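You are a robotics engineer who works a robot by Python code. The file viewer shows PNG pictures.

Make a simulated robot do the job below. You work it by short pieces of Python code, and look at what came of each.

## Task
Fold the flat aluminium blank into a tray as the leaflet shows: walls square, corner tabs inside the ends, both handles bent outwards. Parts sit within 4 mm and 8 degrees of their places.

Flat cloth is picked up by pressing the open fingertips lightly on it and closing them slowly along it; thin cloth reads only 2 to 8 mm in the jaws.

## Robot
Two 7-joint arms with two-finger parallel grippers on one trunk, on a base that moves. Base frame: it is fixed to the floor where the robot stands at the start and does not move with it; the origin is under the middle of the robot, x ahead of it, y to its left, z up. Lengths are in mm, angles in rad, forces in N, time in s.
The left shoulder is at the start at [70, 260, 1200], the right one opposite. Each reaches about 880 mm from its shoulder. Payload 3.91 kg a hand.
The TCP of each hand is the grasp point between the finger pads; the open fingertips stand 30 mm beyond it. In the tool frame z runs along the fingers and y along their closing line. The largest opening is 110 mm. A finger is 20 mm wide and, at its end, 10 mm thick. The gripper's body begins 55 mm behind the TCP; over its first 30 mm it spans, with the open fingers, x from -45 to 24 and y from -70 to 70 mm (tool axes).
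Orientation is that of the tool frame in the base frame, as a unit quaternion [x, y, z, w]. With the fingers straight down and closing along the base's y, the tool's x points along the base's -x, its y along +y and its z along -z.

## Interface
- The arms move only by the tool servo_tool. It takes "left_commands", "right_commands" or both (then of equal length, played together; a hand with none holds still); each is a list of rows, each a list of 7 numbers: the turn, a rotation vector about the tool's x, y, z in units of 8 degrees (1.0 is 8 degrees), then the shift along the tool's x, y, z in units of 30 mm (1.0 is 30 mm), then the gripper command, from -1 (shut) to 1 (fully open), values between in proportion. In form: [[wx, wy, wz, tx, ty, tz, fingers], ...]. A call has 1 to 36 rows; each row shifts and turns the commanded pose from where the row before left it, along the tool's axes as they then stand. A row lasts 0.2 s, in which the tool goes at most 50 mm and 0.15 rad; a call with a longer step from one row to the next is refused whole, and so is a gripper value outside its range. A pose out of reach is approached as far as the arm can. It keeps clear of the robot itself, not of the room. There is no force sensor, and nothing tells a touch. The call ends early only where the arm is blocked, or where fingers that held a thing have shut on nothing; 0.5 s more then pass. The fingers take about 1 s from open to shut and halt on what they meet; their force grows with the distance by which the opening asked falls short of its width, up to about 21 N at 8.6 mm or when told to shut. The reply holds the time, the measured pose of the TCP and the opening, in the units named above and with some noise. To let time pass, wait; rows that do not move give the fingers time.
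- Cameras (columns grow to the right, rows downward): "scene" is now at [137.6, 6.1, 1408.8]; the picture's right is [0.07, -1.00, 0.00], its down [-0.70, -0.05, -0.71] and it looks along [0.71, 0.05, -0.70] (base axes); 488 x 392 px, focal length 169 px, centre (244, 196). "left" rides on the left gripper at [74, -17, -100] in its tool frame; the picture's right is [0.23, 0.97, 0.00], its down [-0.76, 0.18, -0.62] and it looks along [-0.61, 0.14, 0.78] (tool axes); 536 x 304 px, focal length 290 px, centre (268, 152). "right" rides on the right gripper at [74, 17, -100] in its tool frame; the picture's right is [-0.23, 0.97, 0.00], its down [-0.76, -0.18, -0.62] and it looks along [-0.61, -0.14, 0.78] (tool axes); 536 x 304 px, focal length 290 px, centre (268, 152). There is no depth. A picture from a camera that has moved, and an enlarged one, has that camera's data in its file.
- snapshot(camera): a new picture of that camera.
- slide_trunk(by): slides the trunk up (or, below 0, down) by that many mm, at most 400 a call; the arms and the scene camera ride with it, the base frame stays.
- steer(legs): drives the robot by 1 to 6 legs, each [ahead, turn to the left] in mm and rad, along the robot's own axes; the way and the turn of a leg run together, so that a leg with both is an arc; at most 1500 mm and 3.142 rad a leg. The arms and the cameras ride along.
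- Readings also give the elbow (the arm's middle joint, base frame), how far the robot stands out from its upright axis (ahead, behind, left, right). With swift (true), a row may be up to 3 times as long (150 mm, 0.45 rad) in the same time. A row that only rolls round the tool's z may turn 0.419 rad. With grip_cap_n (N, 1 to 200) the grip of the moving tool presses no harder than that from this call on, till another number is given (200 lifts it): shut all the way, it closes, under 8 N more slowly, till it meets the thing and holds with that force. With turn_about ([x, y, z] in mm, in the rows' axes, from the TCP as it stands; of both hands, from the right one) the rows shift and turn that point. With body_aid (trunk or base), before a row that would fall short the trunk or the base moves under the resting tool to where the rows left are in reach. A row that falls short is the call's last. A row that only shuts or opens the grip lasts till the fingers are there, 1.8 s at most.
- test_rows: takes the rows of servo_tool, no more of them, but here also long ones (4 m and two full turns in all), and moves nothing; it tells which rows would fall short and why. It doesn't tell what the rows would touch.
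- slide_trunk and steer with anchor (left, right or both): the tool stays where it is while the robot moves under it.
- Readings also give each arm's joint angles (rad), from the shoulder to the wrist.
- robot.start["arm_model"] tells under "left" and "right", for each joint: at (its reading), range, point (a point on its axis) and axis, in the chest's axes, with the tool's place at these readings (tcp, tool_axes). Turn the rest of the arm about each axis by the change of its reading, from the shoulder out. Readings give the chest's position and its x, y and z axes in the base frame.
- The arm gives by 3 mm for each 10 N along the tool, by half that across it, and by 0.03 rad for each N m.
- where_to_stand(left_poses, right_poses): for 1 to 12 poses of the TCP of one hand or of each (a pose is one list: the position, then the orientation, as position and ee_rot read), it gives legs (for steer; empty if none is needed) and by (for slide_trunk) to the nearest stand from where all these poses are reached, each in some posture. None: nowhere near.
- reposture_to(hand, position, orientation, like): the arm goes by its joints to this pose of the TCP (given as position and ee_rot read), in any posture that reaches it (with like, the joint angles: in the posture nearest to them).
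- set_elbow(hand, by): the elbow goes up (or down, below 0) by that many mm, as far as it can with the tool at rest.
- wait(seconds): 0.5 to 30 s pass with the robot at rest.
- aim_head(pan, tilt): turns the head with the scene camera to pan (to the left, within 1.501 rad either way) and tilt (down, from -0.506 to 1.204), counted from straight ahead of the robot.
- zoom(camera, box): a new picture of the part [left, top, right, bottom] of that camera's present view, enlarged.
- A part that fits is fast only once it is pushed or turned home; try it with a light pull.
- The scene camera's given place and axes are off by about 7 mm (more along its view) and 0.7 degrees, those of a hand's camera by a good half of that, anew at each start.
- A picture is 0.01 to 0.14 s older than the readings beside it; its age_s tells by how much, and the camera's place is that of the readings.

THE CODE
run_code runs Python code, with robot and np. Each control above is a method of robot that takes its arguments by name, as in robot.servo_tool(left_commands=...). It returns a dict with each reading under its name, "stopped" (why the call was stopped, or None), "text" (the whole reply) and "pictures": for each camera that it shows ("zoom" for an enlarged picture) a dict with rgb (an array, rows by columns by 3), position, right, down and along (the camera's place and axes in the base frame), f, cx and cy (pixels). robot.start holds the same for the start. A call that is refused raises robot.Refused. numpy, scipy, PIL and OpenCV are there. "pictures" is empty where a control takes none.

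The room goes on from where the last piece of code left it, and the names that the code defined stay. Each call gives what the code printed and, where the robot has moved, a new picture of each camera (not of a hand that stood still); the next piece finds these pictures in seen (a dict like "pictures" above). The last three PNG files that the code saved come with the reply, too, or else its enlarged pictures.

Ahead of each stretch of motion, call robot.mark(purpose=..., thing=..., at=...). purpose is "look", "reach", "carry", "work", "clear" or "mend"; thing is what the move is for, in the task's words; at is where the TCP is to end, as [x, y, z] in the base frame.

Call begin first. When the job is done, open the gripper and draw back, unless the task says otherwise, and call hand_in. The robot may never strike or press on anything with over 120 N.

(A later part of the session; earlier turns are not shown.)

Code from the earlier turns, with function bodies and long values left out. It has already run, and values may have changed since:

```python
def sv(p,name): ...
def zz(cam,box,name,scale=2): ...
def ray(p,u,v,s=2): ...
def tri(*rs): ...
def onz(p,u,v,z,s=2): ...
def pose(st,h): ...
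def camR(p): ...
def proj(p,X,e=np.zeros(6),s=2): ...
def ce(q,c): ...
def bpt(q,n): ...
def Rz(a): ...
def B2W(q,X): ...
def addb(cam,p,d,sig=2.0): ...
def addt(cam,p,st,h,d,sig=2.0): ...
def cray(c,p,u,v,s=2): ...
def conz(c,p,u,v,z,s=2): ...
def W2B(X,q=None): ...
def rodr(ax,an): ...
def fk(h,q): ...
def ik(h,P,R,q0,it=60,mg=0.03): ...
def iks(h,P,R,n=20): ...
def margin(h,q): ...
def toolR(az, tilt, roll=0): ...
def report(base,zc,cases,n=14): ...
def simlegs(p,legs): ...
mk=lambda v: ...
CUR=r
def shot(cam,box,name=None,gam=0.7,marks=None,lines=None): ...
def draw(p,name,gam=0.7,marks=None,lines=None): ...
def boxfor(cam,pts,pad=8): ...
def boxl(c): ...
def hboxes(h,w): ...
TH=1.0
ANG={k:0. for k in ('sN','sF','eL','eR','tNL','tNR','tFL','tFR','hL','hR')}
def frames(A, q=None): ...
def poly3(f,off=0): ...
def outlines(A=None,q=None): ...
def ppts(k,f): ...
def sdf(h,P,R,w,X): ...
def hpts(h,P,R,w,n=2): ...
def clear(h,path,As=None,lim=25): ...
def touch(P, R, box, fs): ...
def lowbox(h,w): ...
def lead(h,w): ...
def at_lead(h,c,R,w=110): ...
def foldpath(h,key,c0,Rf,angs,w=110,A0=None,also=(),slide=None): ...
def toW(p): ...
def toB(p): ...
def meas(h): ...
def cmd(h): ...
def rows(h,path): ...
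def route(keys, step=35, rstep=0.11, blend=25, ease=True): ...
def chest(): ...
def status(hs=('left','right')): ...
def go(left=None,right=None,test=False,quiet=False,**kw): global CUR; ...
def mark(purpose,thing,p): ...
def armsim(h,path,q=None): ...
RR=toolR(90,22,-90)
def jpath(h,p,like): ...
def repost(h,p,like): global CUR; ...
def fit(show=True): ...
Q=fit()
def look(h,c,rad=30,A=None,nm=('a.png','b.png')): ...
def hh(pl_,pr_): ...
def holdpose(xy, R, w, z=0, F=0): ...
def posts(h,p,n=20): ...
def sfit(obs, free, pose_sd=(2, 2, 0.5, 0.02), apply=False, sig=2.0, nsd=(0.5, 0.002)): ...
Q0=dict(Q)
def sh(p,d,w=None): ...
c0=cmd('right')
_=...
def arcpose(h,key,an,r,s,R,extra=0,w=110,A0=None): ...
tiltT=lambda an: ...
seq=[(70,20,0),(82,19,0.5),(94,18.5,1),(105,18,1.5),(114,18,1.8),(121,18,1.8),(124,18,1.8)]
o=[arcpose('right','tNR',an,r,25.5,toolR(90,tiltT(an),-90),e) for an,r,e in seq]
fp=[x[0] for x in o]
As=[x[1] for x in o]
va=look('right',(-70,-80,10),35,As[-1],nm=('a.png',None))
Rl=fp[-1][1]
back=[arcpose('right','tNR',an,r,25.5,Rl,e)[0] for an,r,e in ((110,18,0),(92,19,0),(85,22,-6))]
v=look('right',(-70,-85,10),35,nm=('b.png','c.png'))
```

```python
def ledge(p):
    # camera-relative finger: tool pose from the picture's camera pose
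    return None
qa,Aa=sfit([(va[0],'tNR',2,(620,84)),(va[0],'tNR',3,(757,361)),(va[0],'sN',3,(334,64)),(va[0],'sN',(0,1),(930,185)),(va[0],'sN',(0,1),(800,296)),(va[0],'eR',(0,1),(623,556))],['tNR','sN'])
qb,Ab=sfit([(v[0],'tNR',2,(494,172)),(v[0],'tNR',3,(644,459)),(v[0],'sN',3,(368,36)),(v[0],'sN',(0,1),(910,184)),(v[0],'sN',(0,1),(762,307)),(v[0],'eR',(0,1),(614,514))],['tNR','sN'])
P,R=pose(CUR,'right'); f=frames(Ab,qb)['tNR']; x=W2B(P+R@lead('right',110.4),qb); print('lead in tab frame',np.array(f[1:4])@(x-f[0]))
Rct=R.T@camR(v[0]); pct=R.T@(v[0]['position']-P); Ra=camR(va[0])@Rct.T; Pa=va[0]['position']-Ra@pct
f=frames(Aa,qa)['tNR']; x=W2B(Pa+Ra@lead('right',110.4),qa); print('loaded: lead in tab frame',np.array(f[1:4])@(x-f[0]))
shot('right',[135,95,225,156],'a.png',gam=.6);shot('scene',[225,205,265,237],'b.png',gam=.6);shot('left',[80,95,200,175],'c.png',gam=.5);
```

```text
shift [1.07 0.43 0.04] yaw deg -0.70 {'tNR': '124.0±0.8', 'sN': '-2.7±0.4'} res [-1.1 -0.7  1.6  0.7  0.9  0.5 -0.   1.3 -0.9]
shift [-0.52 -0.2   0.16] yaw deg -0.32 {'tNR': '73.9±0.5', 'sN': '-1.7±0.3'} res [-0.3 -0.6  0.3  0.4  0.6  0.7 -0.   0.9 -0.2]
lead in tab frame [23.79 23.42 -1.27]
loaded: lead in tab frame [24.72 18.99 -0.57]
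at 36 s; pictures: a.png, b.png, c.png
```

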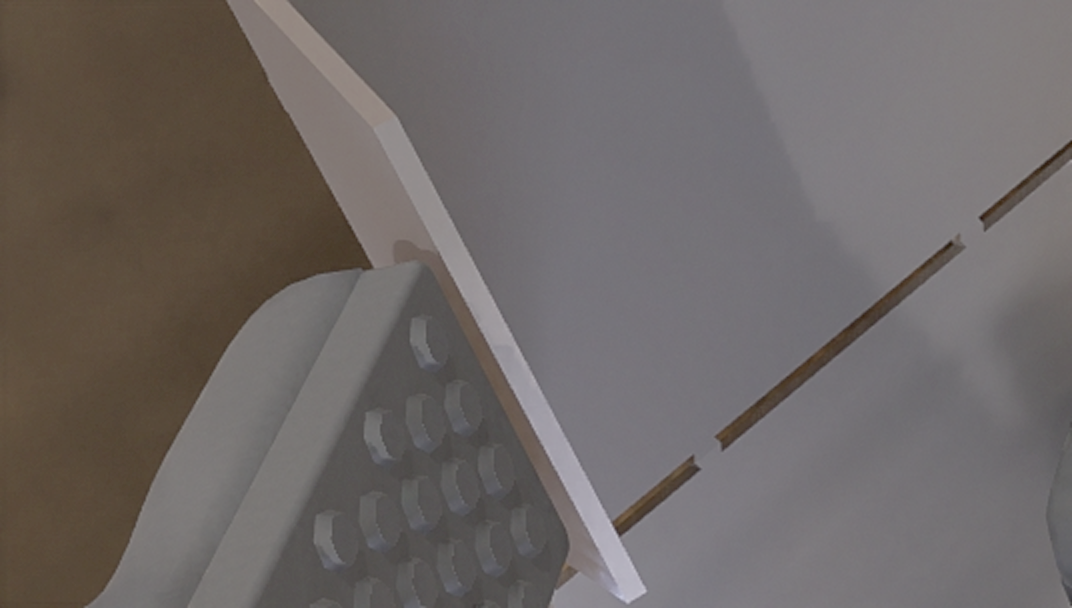

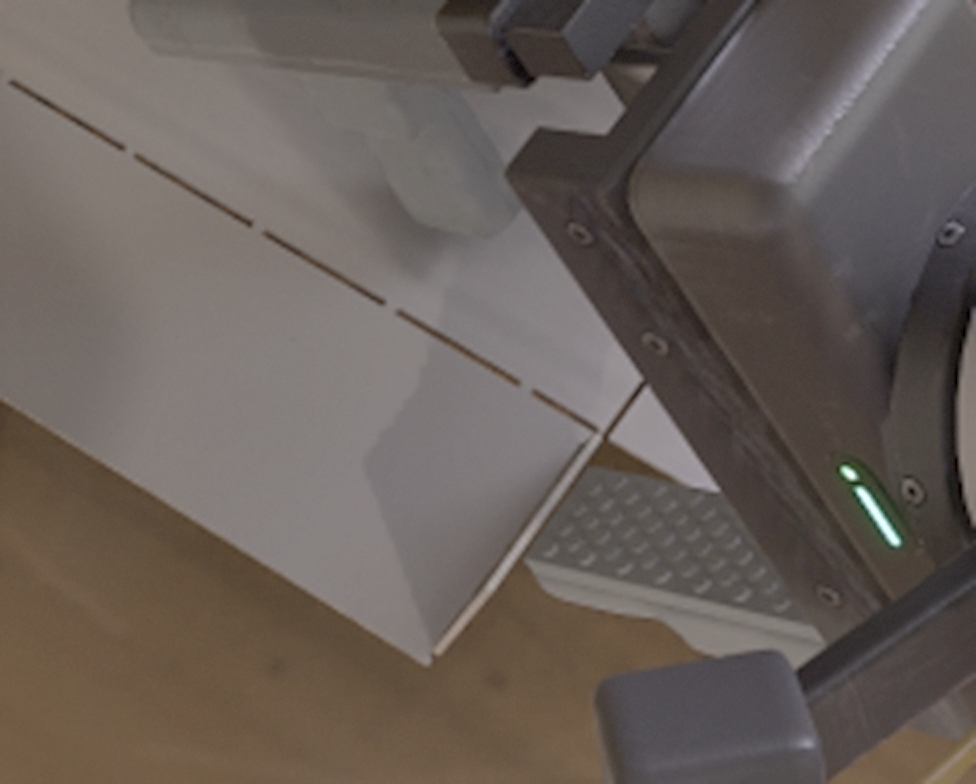

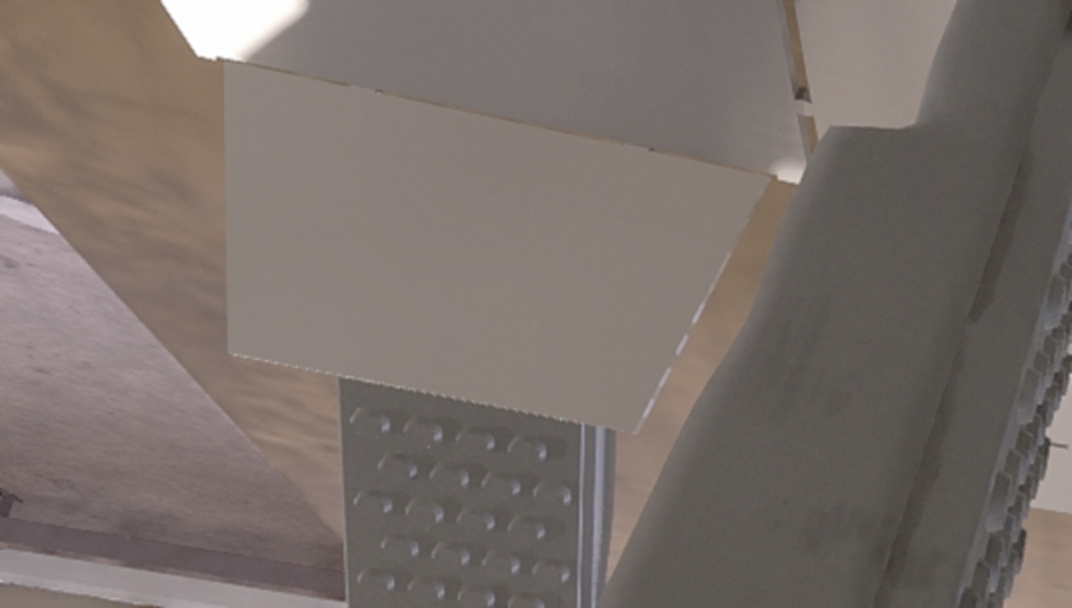

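```python
c0=cmd('right'); Q.update(qb); Q['cz']=Q0['cz']; c0=cmd('right')
mark('clear','near right corner tab',sh(c0,(0,-10,12)))
go(right=[sh(c0,(0,-1.5,4)),sh(c0,(0,-5,9)),sh(c0,(0,-10,12))])
v=look('right',(-70,-85,10),35,Ab,nm=('b.png','c.png'))
```

```text
right tcp [-74.69 -92.94  94.48] lead [ -74.64 -101.17   32.2 ] err [ 0.6   0.57 -0.5 ] rot err deg [-0.05 -0.01 -0.02] w 110.4 q [ 0.66  0.32 -1.05  2.03 -0.85 -0.71  2.72] elbow [ -26. -530.  149.]
at 37 s; pictures: scene, right, b.png, c.png
```

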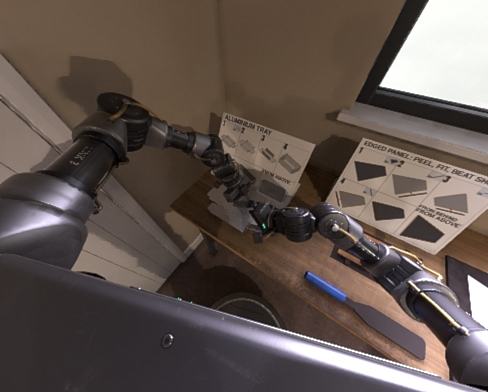

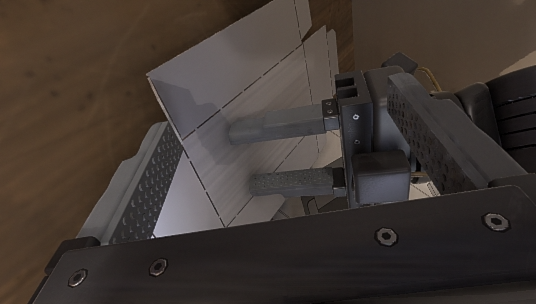

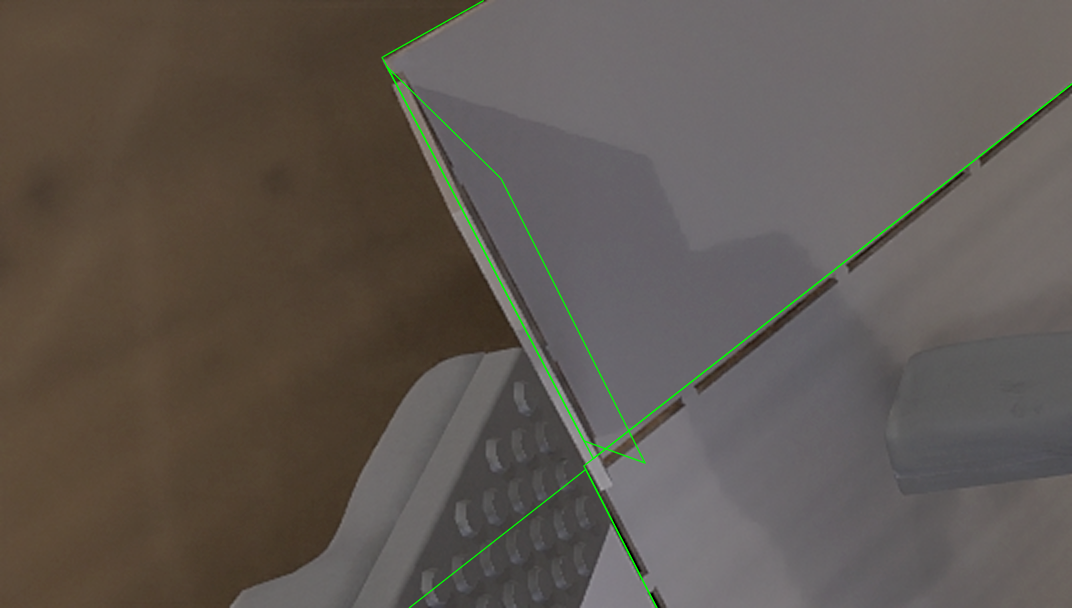

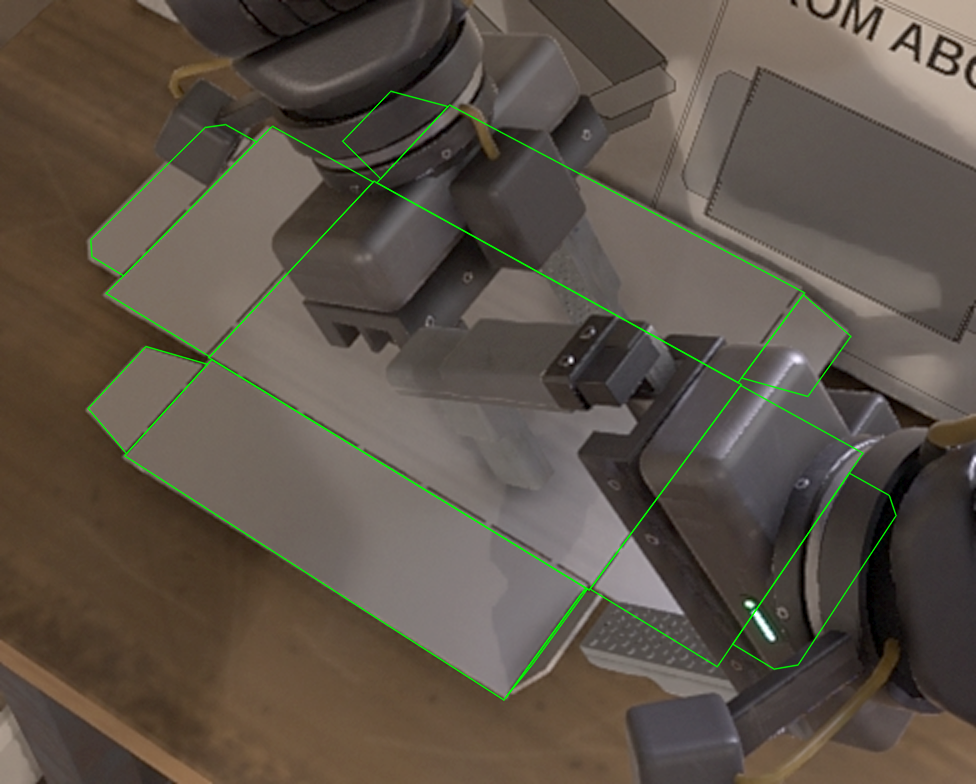

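```python
qb,Ab=sfit([(v[0],'tNR',2,(457,213)),(v[0],'tNR',3,(606,488)),(v[0],'sN',3,(385,63)),(v[0],'sN',(0,1),(908,221)),(v[0],'sN',(0,1),(766,335)),(v[0],'eR',(0,1),(630,545)),(v[1],'fl',3,(209,356)),(v[1],'sN',2,(124,456)),(v[1],'sF',3,(803,291)),(v[1],'eL',3,(105,294))],['tNR','sN'])
shot('scene',[225,205,265,237],'b.png',gam=.6);shot('left',[80,95,200,175],'c.png',gam=.5);
```

```text
shift [0.52 0.42 0.07] yaw deg 0.22 {'tNR': '62.3±0.5', 'sN': '-2.1±0.4'} res [-0.7 -1.9  0.6  1.6  1.2  1.3  0.5  1.1 -0.5 -0.4  0.6  0.2 -0.1  0.2 -0.2  0.1 -0.4]
at 37 s; pictures: b.png, c.png
```

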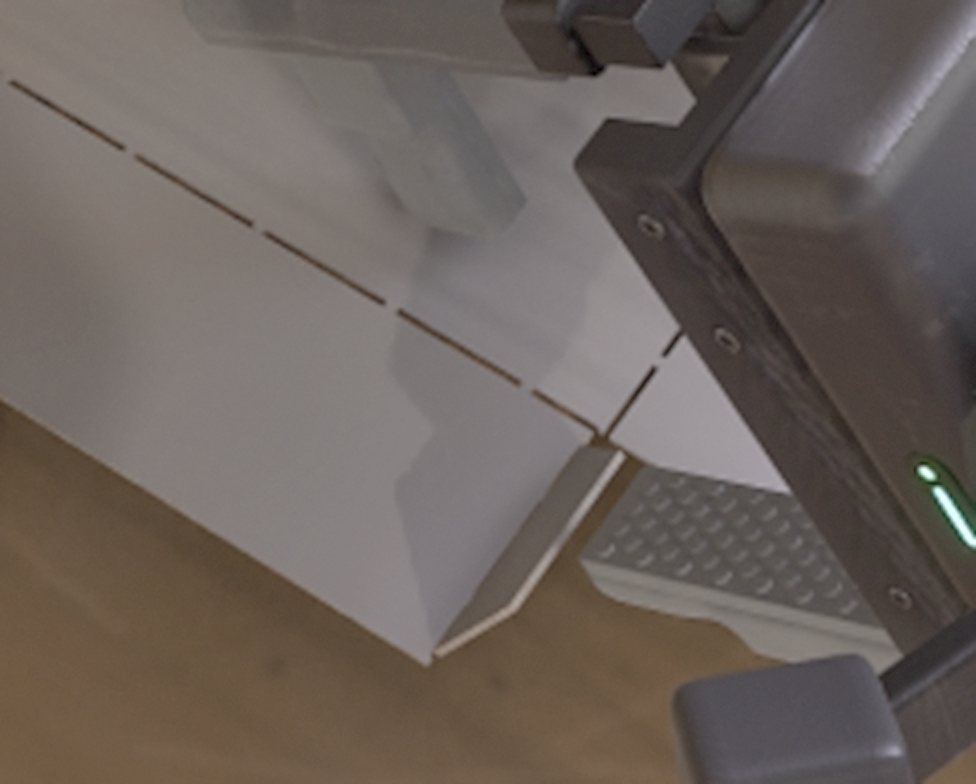

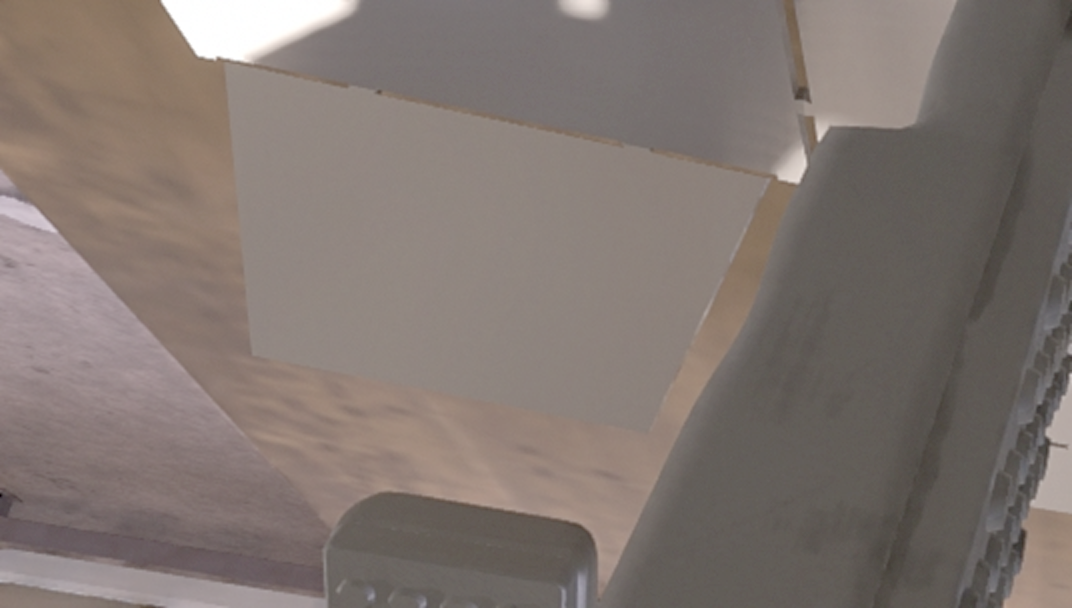

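```python
Q.update(qb); Q['cz']=Q0['cz']; ANG['sN']=-2.
seq=[(55,24,-3,30),(62,19.5,-1,26),(72,19,0.5,23),(82,19,1,22),(90,19,1.2,22),(95,19,1.2,22)]
o=[arcpose('right','tNR',an,r,25.5,toolR(90,t,-90),e) for an,r,e,t in seq]; fp=[x[0] for x in o]; As=[x[1] for x in o]
mark('mend','near right corner tab, back to upright',fp[-1])
go(right=fp)
va=look('right',(-70,-80,10),35,As[-1],nm=('a.png',None))
off=[sh(fp[-1],d) for d in ((5,0,0),(14,0,0),(24,0,0),(32,-1,0),(40,-6,1))]
mark('clear','near right corner tab',off[-1]); go(right=off)
v=look('right',(-70,-85,10),35,nm=('b.png','c.png'))
```

```text
right tcp [-75.31 -88.92  79.48] lead [-75.15 -82.17  17.02] err [ 1.59 -1.1  -0.22] rot err deg [-0.36 -0.18  0.21] w 110.4 q [ 0.45  0.36 -1.    1.96 -0.5  -0.5   2.29] elbow [ -86. -565.  107.]
right tcp [-36.87 -93.85  81.28] lead [-36.94 -86.94  18.84] err [ 0.04 -0.03  0.58] rot err deg [-0.21  0.05  0.08] w 110.4 q [ 0.51  0.39 -0.98  1.89 -0.53 -0.41  2.33] elbow [ -65. -569.  123.]
at 40 s; pictures: scene, right, a.png, b.png, c.png
```

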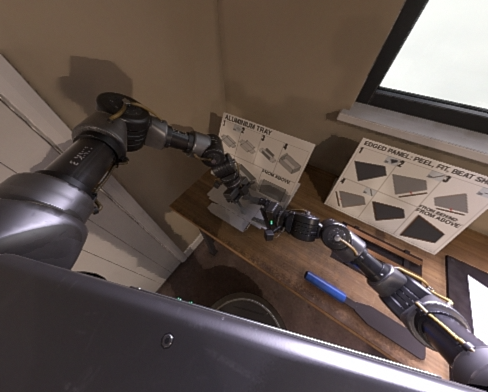

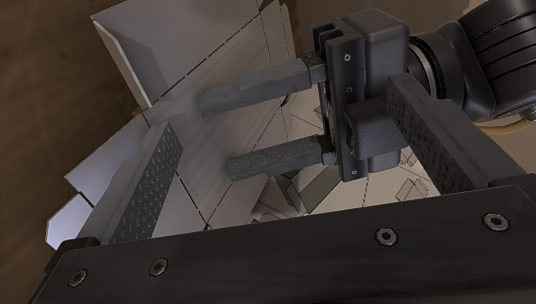

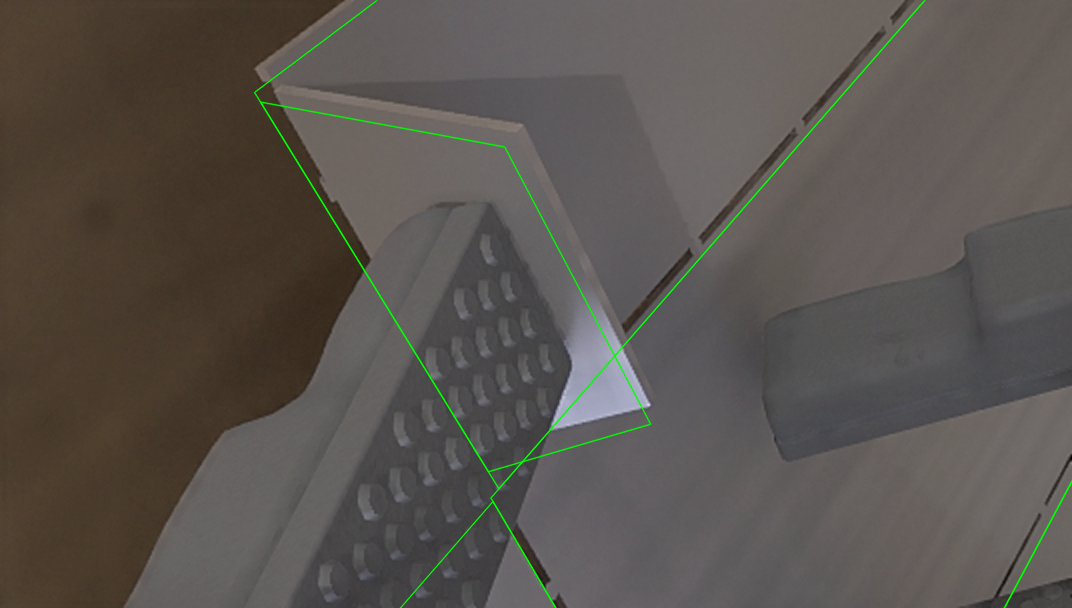

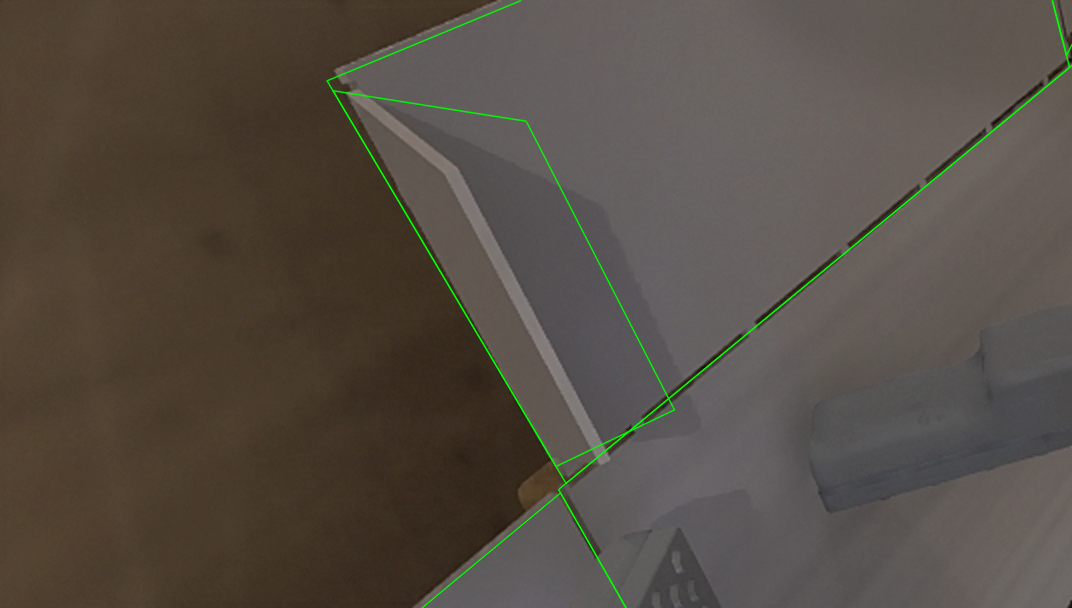

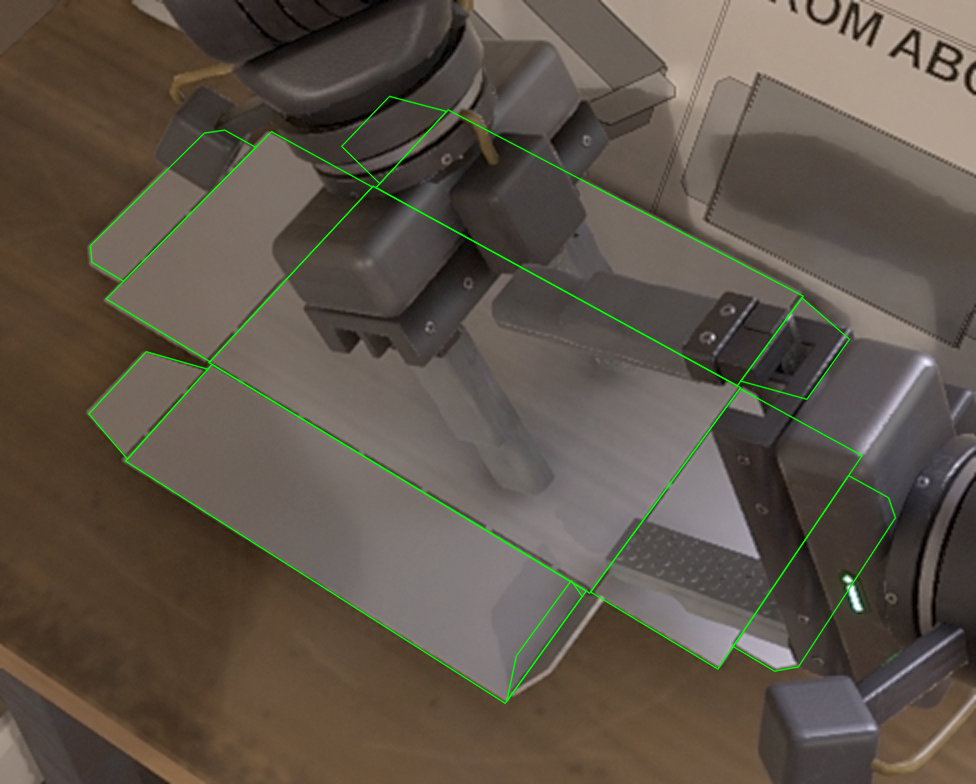

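```python
qb,Ab=sfit([(v[0],'tNR',2,(452,172)),(v[0],'tNR',3,(604,462)),(v[0],'sN',3,(338,72)),(v[0],'sN',(0,1),(885,215)),(v[0],'sN',(0,1),(798,287)),(v[0],'eR',(0,1),(585,528)),(v[1],'fl',3,(209,361)),(v[1],'sN',2,(126,459)),(v[1],'sF',3,(802,295)),(v[1],'eL',3,(106,299))],['tNR','sN'])
qa,Aa=sfit([(va[0],'tNR',2,(521,127)),(va[0],'tNR',3,(651,405)),(va[0],'sN',3,(259,71)),(va[0],'sN',(0,1),(843,78)),(va[0],'sN',(0,1),(658,291)),(va[0],'eR',(0,1),(534,555))],['tNR','sN'])
shot('scene',[225,205,265,237],'b.png',gam=.6);shot('left',[80,95,200,175],'c.png',gam=.5);
```

```text
shift [-0.43  0.51 -0.14] yaw deg 0.20 {'tNR': '63.7±0.5', 'sN': '0.8±0.3'} res [-0.9 -1.4  0.9  0.9  1.1  0.7  0.3  0.3 -1.   0.   0.8 -0.6 -0.5  0.4 -0.3 -0.   0.1]
shift [-1.34  0.87 -0.16] yaw deg -0.06 {'tNR': '96.7±0.6', 'sN': '-0.5±0.3'} res [-1.5 -0.1  2.1  0.2  0.9 -0.1 -0.2  1.  -1.1]
at 40 s; pictures: b.png, c.png
```

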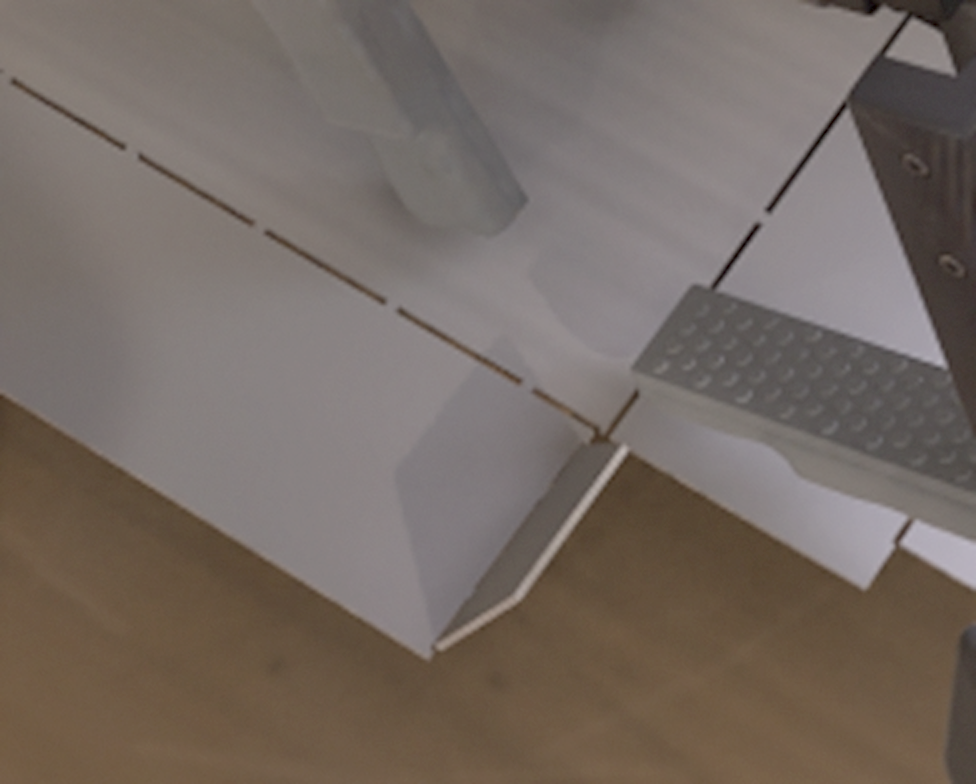

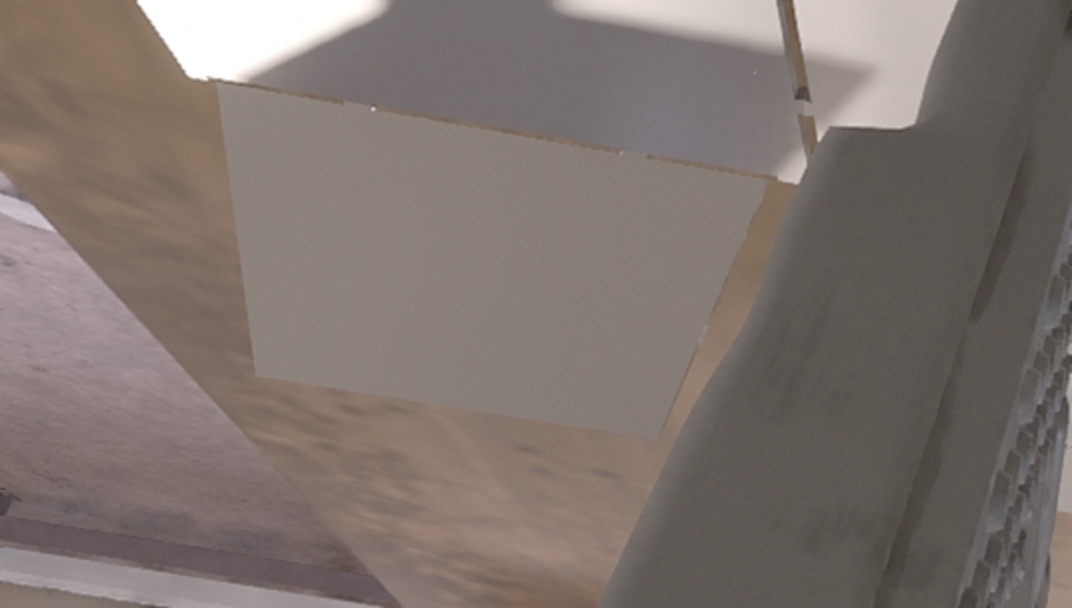

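```python
CUR=robot.wait(seconds=3); status()
shot('left',[80,95,200,175],'c.png',gam=.5);
v=look('right',(-70,-85,10),35,nm=('b.png',None))
```

```text
left tcp [  1.26 -29.31  30.58] lead [ 26.81 -43.98   4.65] err [1.05 0.76 8.02] rot err deg [-0.04 -0.09  0.07] w 50.6 q [ 1.53  0.38 -2.16  1.52 -0.58  0.35  0.86] elbow [-177.  201.  398.]
right tcp [-37.16 -93.98  81.08] lead [-37.06 -87.06  18.64] err [-0.25 -0.16  0.38] rot err deg [-0.2  -0.11  0.11] w 110.4 q [ 0.51  0.39 -0.98  1.89 -0.53 -0.41  2.33] elbow [ -65. -569.  123.]
at 43 s; pictures: scene, c.png, b.png
```

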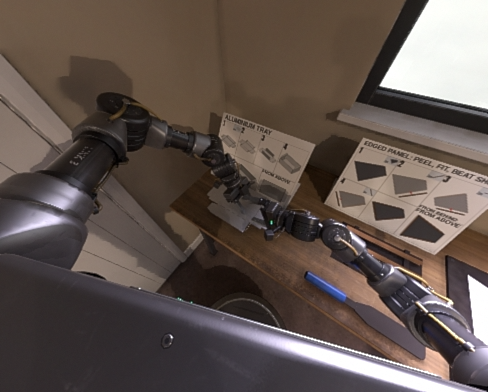

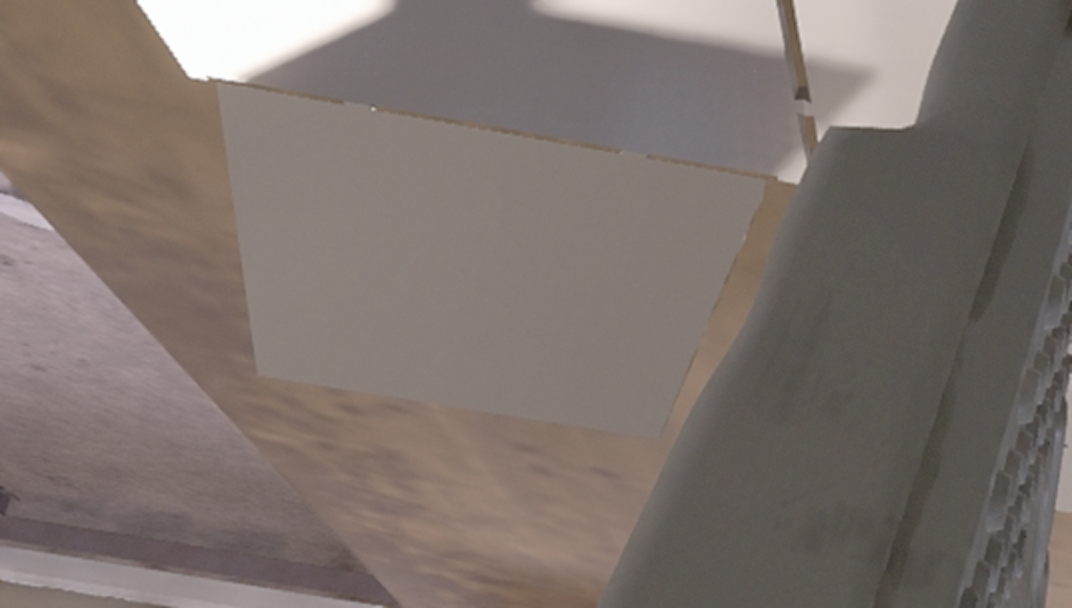

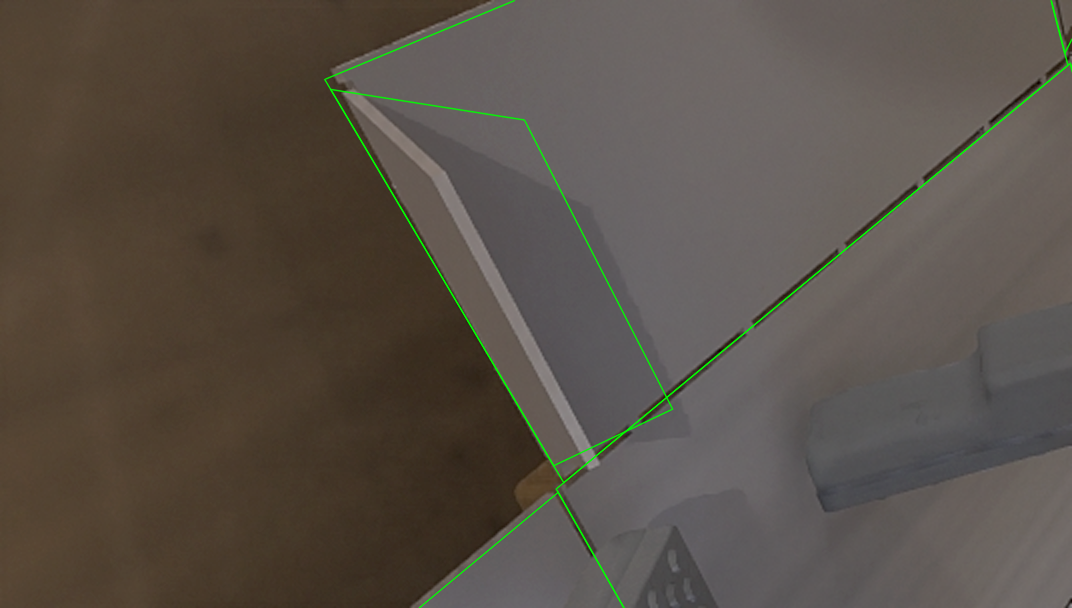

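```python
ANG['tNR']=61.; ANG['sN']=0.5
def prof(h,w):
    s=-1 if h=='right' else 1
    return np.array([[x,s*(w/2+y),z] for x in (-10,10) for y,z in ((0,30),(6,30),(8.8,28.6),(10,25),(10,5))])
def arc2(h,key,an,r,s,R,extra=0,w=110,A0=None):
    # lead edge at radius r, finger profile just touching the outer face (+extra)
    A=dict(A0 or ANG); A[key]=an; f=frames(A)[key]
    P,_,_=at_lead(h,f[0]+s*f[1]+r*f[2],R,w); g=((P+prof(h,w)@R.T-f[0])@f[3]).max()
    return (P+(extra-TH/2-g)*f[3],R,w),A
W=60
f0,A0_,cs=foldpath('right','tFR',(70,-101,-4),lambda a:RR,[0,12,25],w=W)
seq=[(40,18,.5),(55,18,.7),(70,18,1),(85,18.5,1),(98,20,1.2),(110,23,1.2),(122,26,1.2),(133,26,1.3),(142,25.5,1.3),(148,25,1.3),(150,25,1.3)]
o=[arc2('right','tFR',an,r,19.2,RR,e,W) for an,r,e in seq]; fp=f0+[x[0] for x in o]; As=A0_+[x[1] for x in o]
app=route([cmd('right'),at_lead('right',(20,-115,21),RR,W),at_lead('right',(72,-124,19),RR,W),at_lead('right',(71,-122,-5),RR,W),at_lead('right',(70,-101,-7),RR,W)],step=22,blend=9)
print(clear('right',app),hh([meas('left')],app)); print(clear('right',fp,As),hh([meas('left')],fp)); print(np.array([p[0]+p[1]@lead('right',p[2]) for p in app+fp]).T.round(1)); go(right=app+fp,test=True)
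```

```text
tFR 3.7(tm@11), eR 9.7(fm@11), table 10.7(@11), fl 13.6(tm@0), hR 14.4(tm@6), leaf 14.9(tm@11), tNR 16.7(tm@0), sN 18.0(tm@0), sF 19.2(tm@11) (np.float64(16.7), 'L:mot', 'R:tp', 0)
tFR -1.7(tm@11), sF 6.4(tm@13), eR 9.7(fm@0), fl 11.1(tm@13), table 14.3(@0), leaf 16.7(tm@0), hR 19.8(fm@0) (np.float64(18.4), 'L:rail', 'R:tp', 13)
[[ -30.3  -21.2   -9.9    2.9   16.8   33.7   51.6   67.7   71.5   70.9   70.4   70.    70.    70.    70.    70.    70.    70.    70.    70.    70.    70.
    70.    70.    70.    70. ]
 [ -89.9  -94.5 -100.1 -106.5 -113.2 -117.4 -120.5 -123.2 -123.  -118.7 -108.9 -101.  -101.  -100.6  -99.1  -96.7  -93.1  -88.6  -84.1  -79.5  -74.4  -69.5
   -66.2  -64.3  -63.5  -63.1]
 [  18.8   19.2   19.7   20.2   20.8   20.5   19.8   18.2    6.6   -3.9   -6.2   -7.    -3.5    1.6    6.5   11.1   14.4   16.6   18.    19.2   20.9   21.7
    19.4   17.1   15.5   15. ]]
26 rows: every row is in reach
at 43 s; pictures: scene
```

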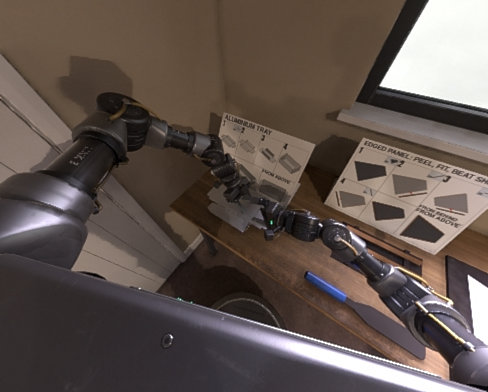

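```python
def wlead(path,k=1): return [(p[0],p[1],path[min(i+k,len(path)-1)][2]) for i,p in enumerate(path)]
app=wlead(route([cmd('right'),at_lead('right',(20,-115,30),RR,W),at_lead('right',(73,-124,21),RR,W),at_lead('right',(71,-122,-5),RR,W),at_lead('right',(70,-101,-7),RR,W)],step=20,blend=9))
mark('reach','far right corner tab',app[-1]); go(right=app)
mark('work','fold the far right corner tab up and past upright',fp[-1]); go(right=fp); status(('left',))
va=look('right',(70,-75,10),35,As[-1],nm=('a.png','b.png'))
la=shot('left',[300,100,440,180],'c.png',gam=.6,lines=outlines(As[-1]))
```

```text
right tcp [  70.37 -116.64   31.58] lead [  70.51 -100.02   -7.34] err [ 0.37  0.94 -0.47] rot err deg [-0.03 -0.26  0.14] w 59.7 q [ 0.6   0.43 -0.95  1.53 -0.56 -0.06  2.23] elbow [ -32. -571.  147.]
right tcp [ 70.57 -81.01  56.18] lead [ 70.72 -64.78  16.91] err [ 0.61 -1.37  2.09] rot err deg [-0.45 -0.28  0.14] w 60.2 q [ 0.66  0.35 -0.94  1.51 -0.59 -0.12  2.27] elbow [ -25. -540.  152.]
left tcp [  1.47 -29.39  30.58] lead [ 27.03 -43.83   4.53] err [1.26 0.68 8.02] rot err deg [ 0.32 -0.03  0.23] w 50.6 q [ 1.54  0.38 -2.16  1.52 -0.58  0.35  0.87] elbow [-177.  201.  398.]
at 50 s; pictures: scene, right, a.png, b.png, c.png
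```

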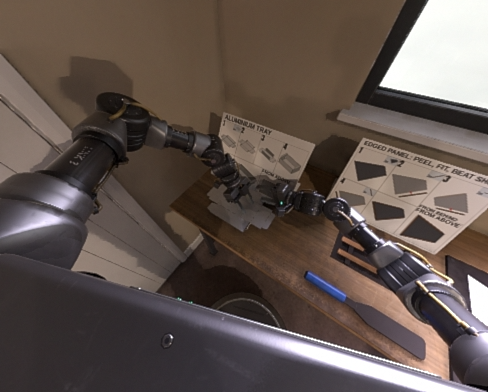

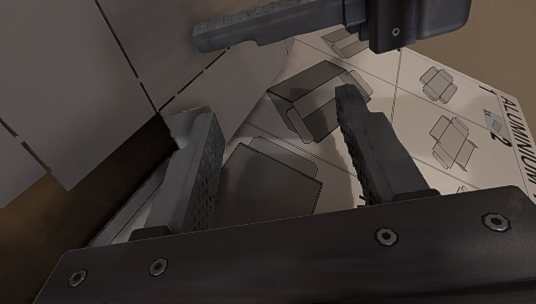

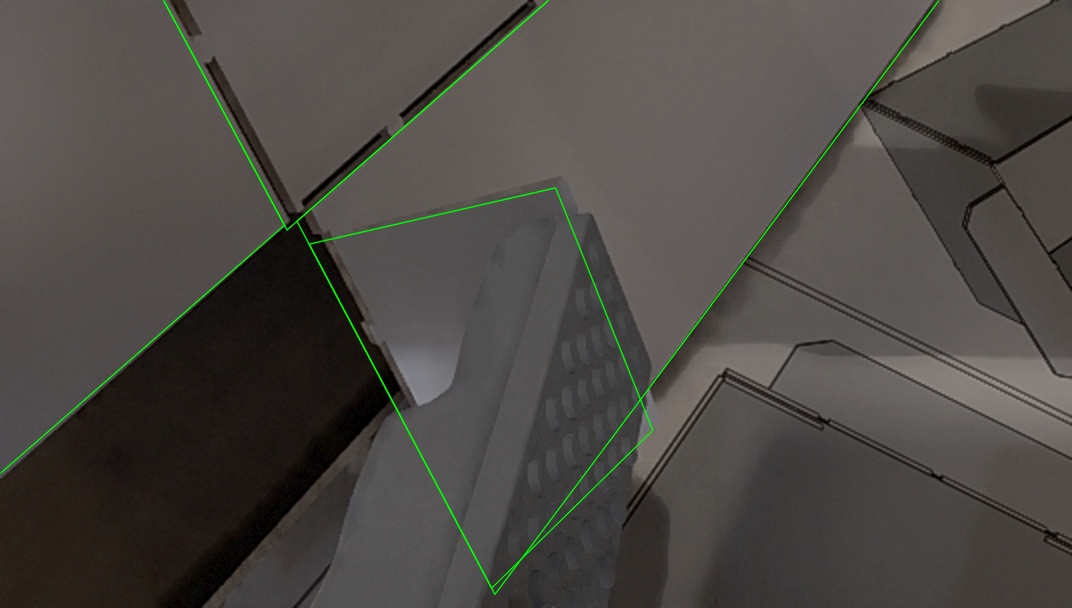

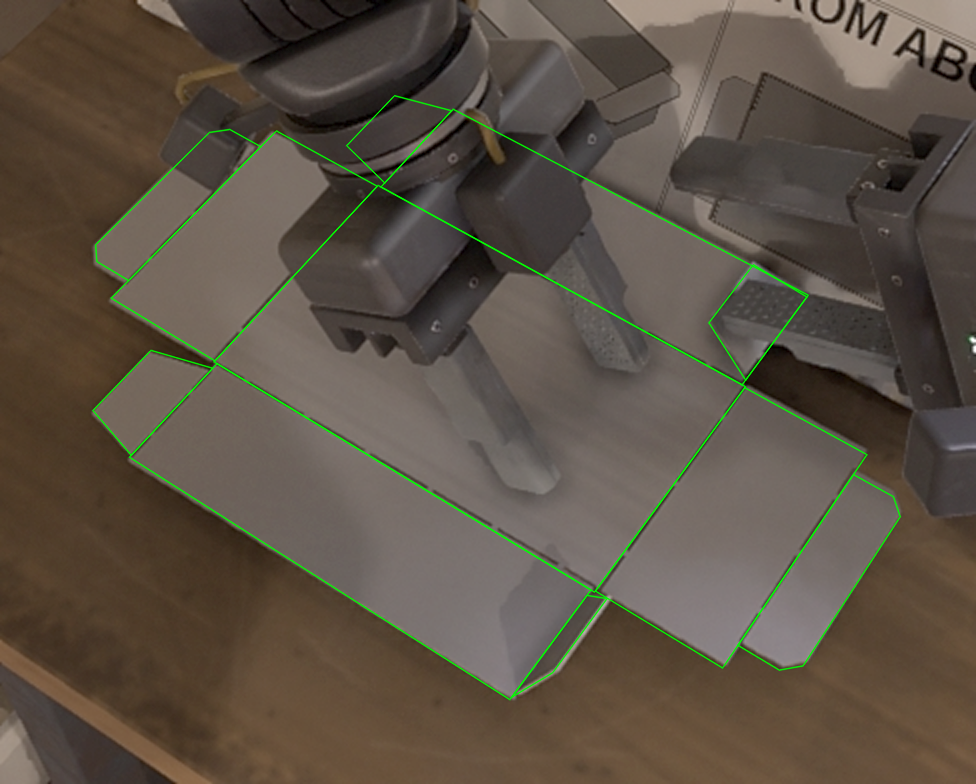

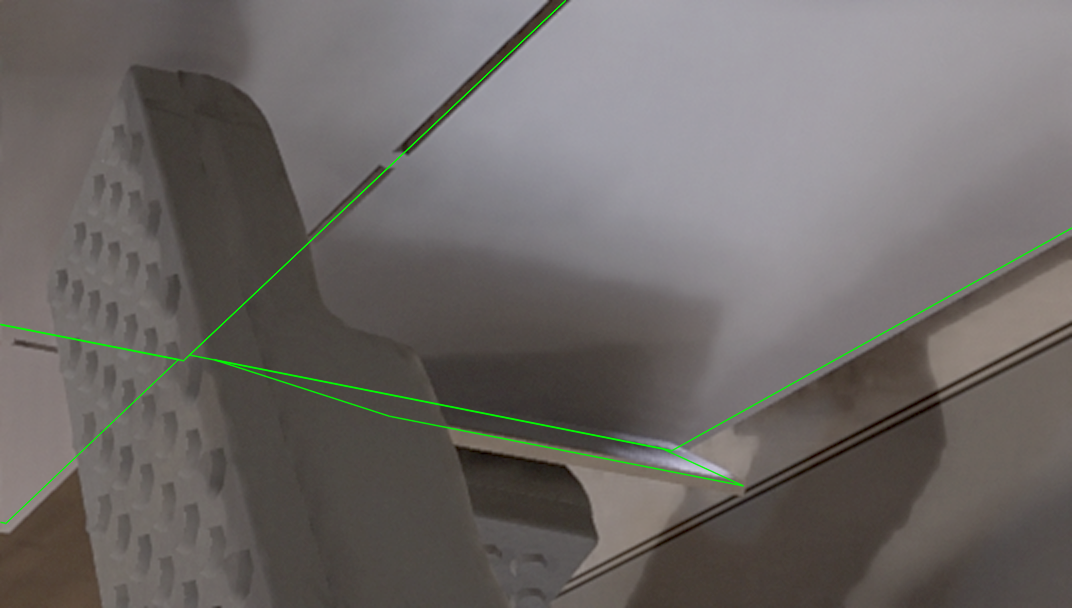

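```python
off=[at_lead('right',c,RR,W) for c in ((70,-68,23),(70,-76,31),(68,-87,37),(60,-100,42))]
mark('clear','far right corner tab',off[-1]); go(right=off)
ANG['tFR']=90
v=look('right',(70,-85,10),35,nm=('a.png','b.png'))
```

```text
right tcp [  59.22 -116.73   81.28] lead [  59.28 -100.14   42.31] err [-0.78 -0.15  0.23] rot err deg [-0.03 -0.23  0.3 ] w 59.8 q [ 0.63  0.45 -0.9   1.69 -0.63 -0.17  2.34] elbow [ -30. -575.  155.]
at 52 s; pictures: scene, right, a.png, b.png
```

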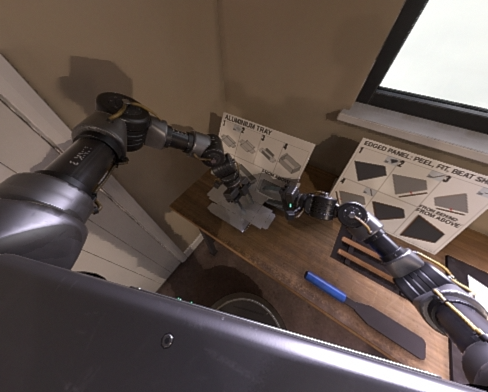

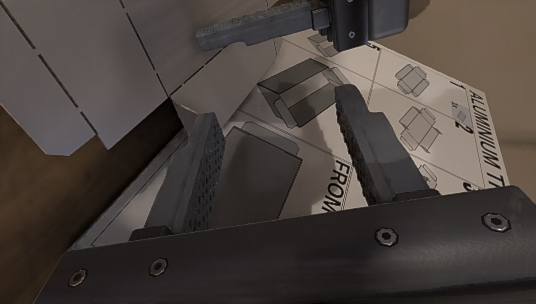

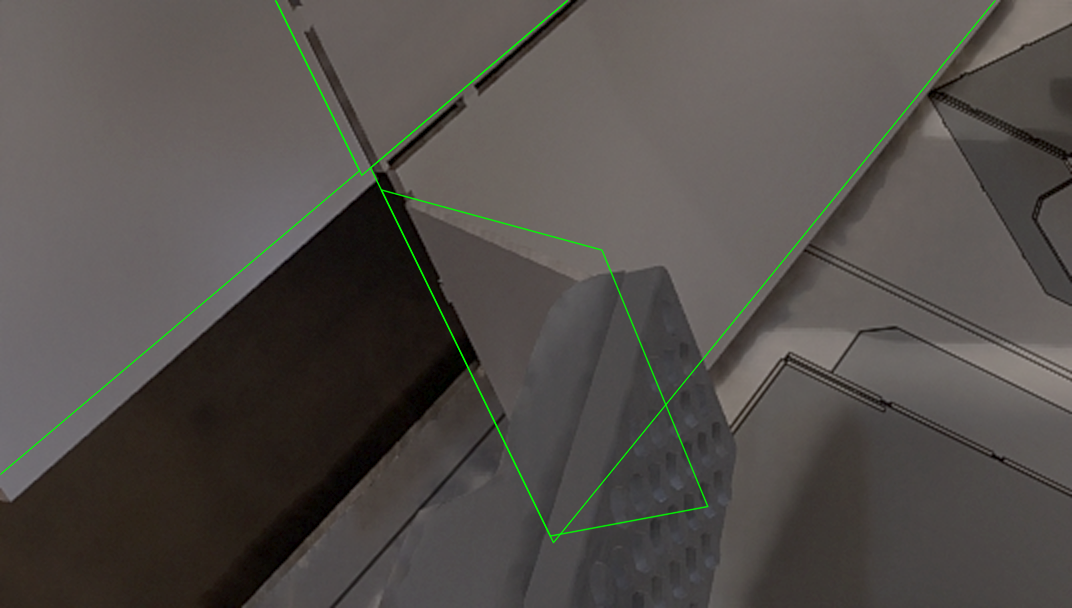

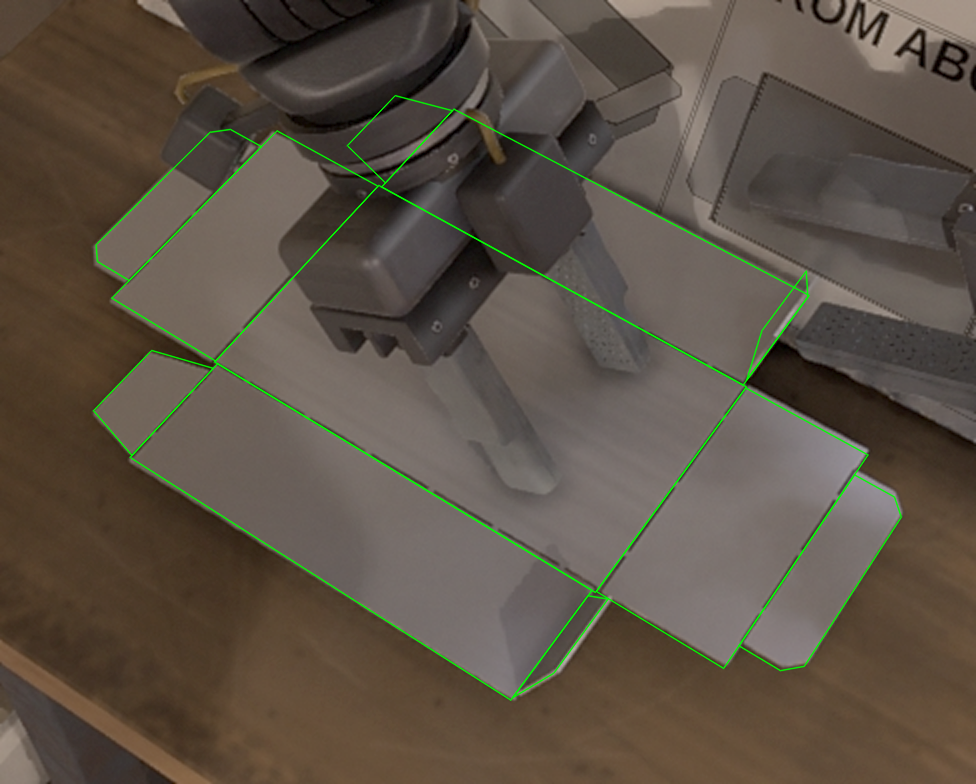

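```python
def both(nm,A=None):
    return shot('scene',[240,195,290,235],nm,gam=.6)
sa=both('a.png')
CUR=robot.wait(seconds=3)
sb=both('b.png')
rb=shot('right',[140,70,260,138],'c.png',gam=.5)
for an in (60,70,80,90):
    A=dict(ANG,tFR=an,tNR=an); F=frames(A); print(an,proj(sb,B2W(Q,poly3(F['tFR'])),ce(Q,'scene')).round().tolist(),proj(sb,B2W(Q,poly3(F['tNR'])),ce(Q,'scene')).round().tolist())
```

```text
60 [[435.0, 197.0], [535.0, 61.0], [578.0, 51.0], [506.0, 150.0]] [[174.0, 551.0], [50.0, 719.0], [119.0, 680.0], [209.0, 558.0]]
70 [[435.0, 197.0], [535.0, 61.0], [564.0, 38.0], [492.0, 137.0]] [[174.0, 551.0], [50.0, 719.0], [103.0, 666.0], [193.0, 544.0]]
80 [[435.0, 197.0], [535.0, 61.0], [549.0, 27.0], [476.0, 126.0]] [[174.0, 551.0], [50.0, 719.0], [86.0, 653.0], [176.0, 532.0]]
90 [[435.0, 197.0], [535.0, 61.0], [533.0, 18.0], [460.0, 116.0]] [[174.0, 551.0], [50.0, 719.0], [69.0, 641.0], [159.0, 520.0]]
at 55 s; pictures: scene, a.png, b.png, c.png
```

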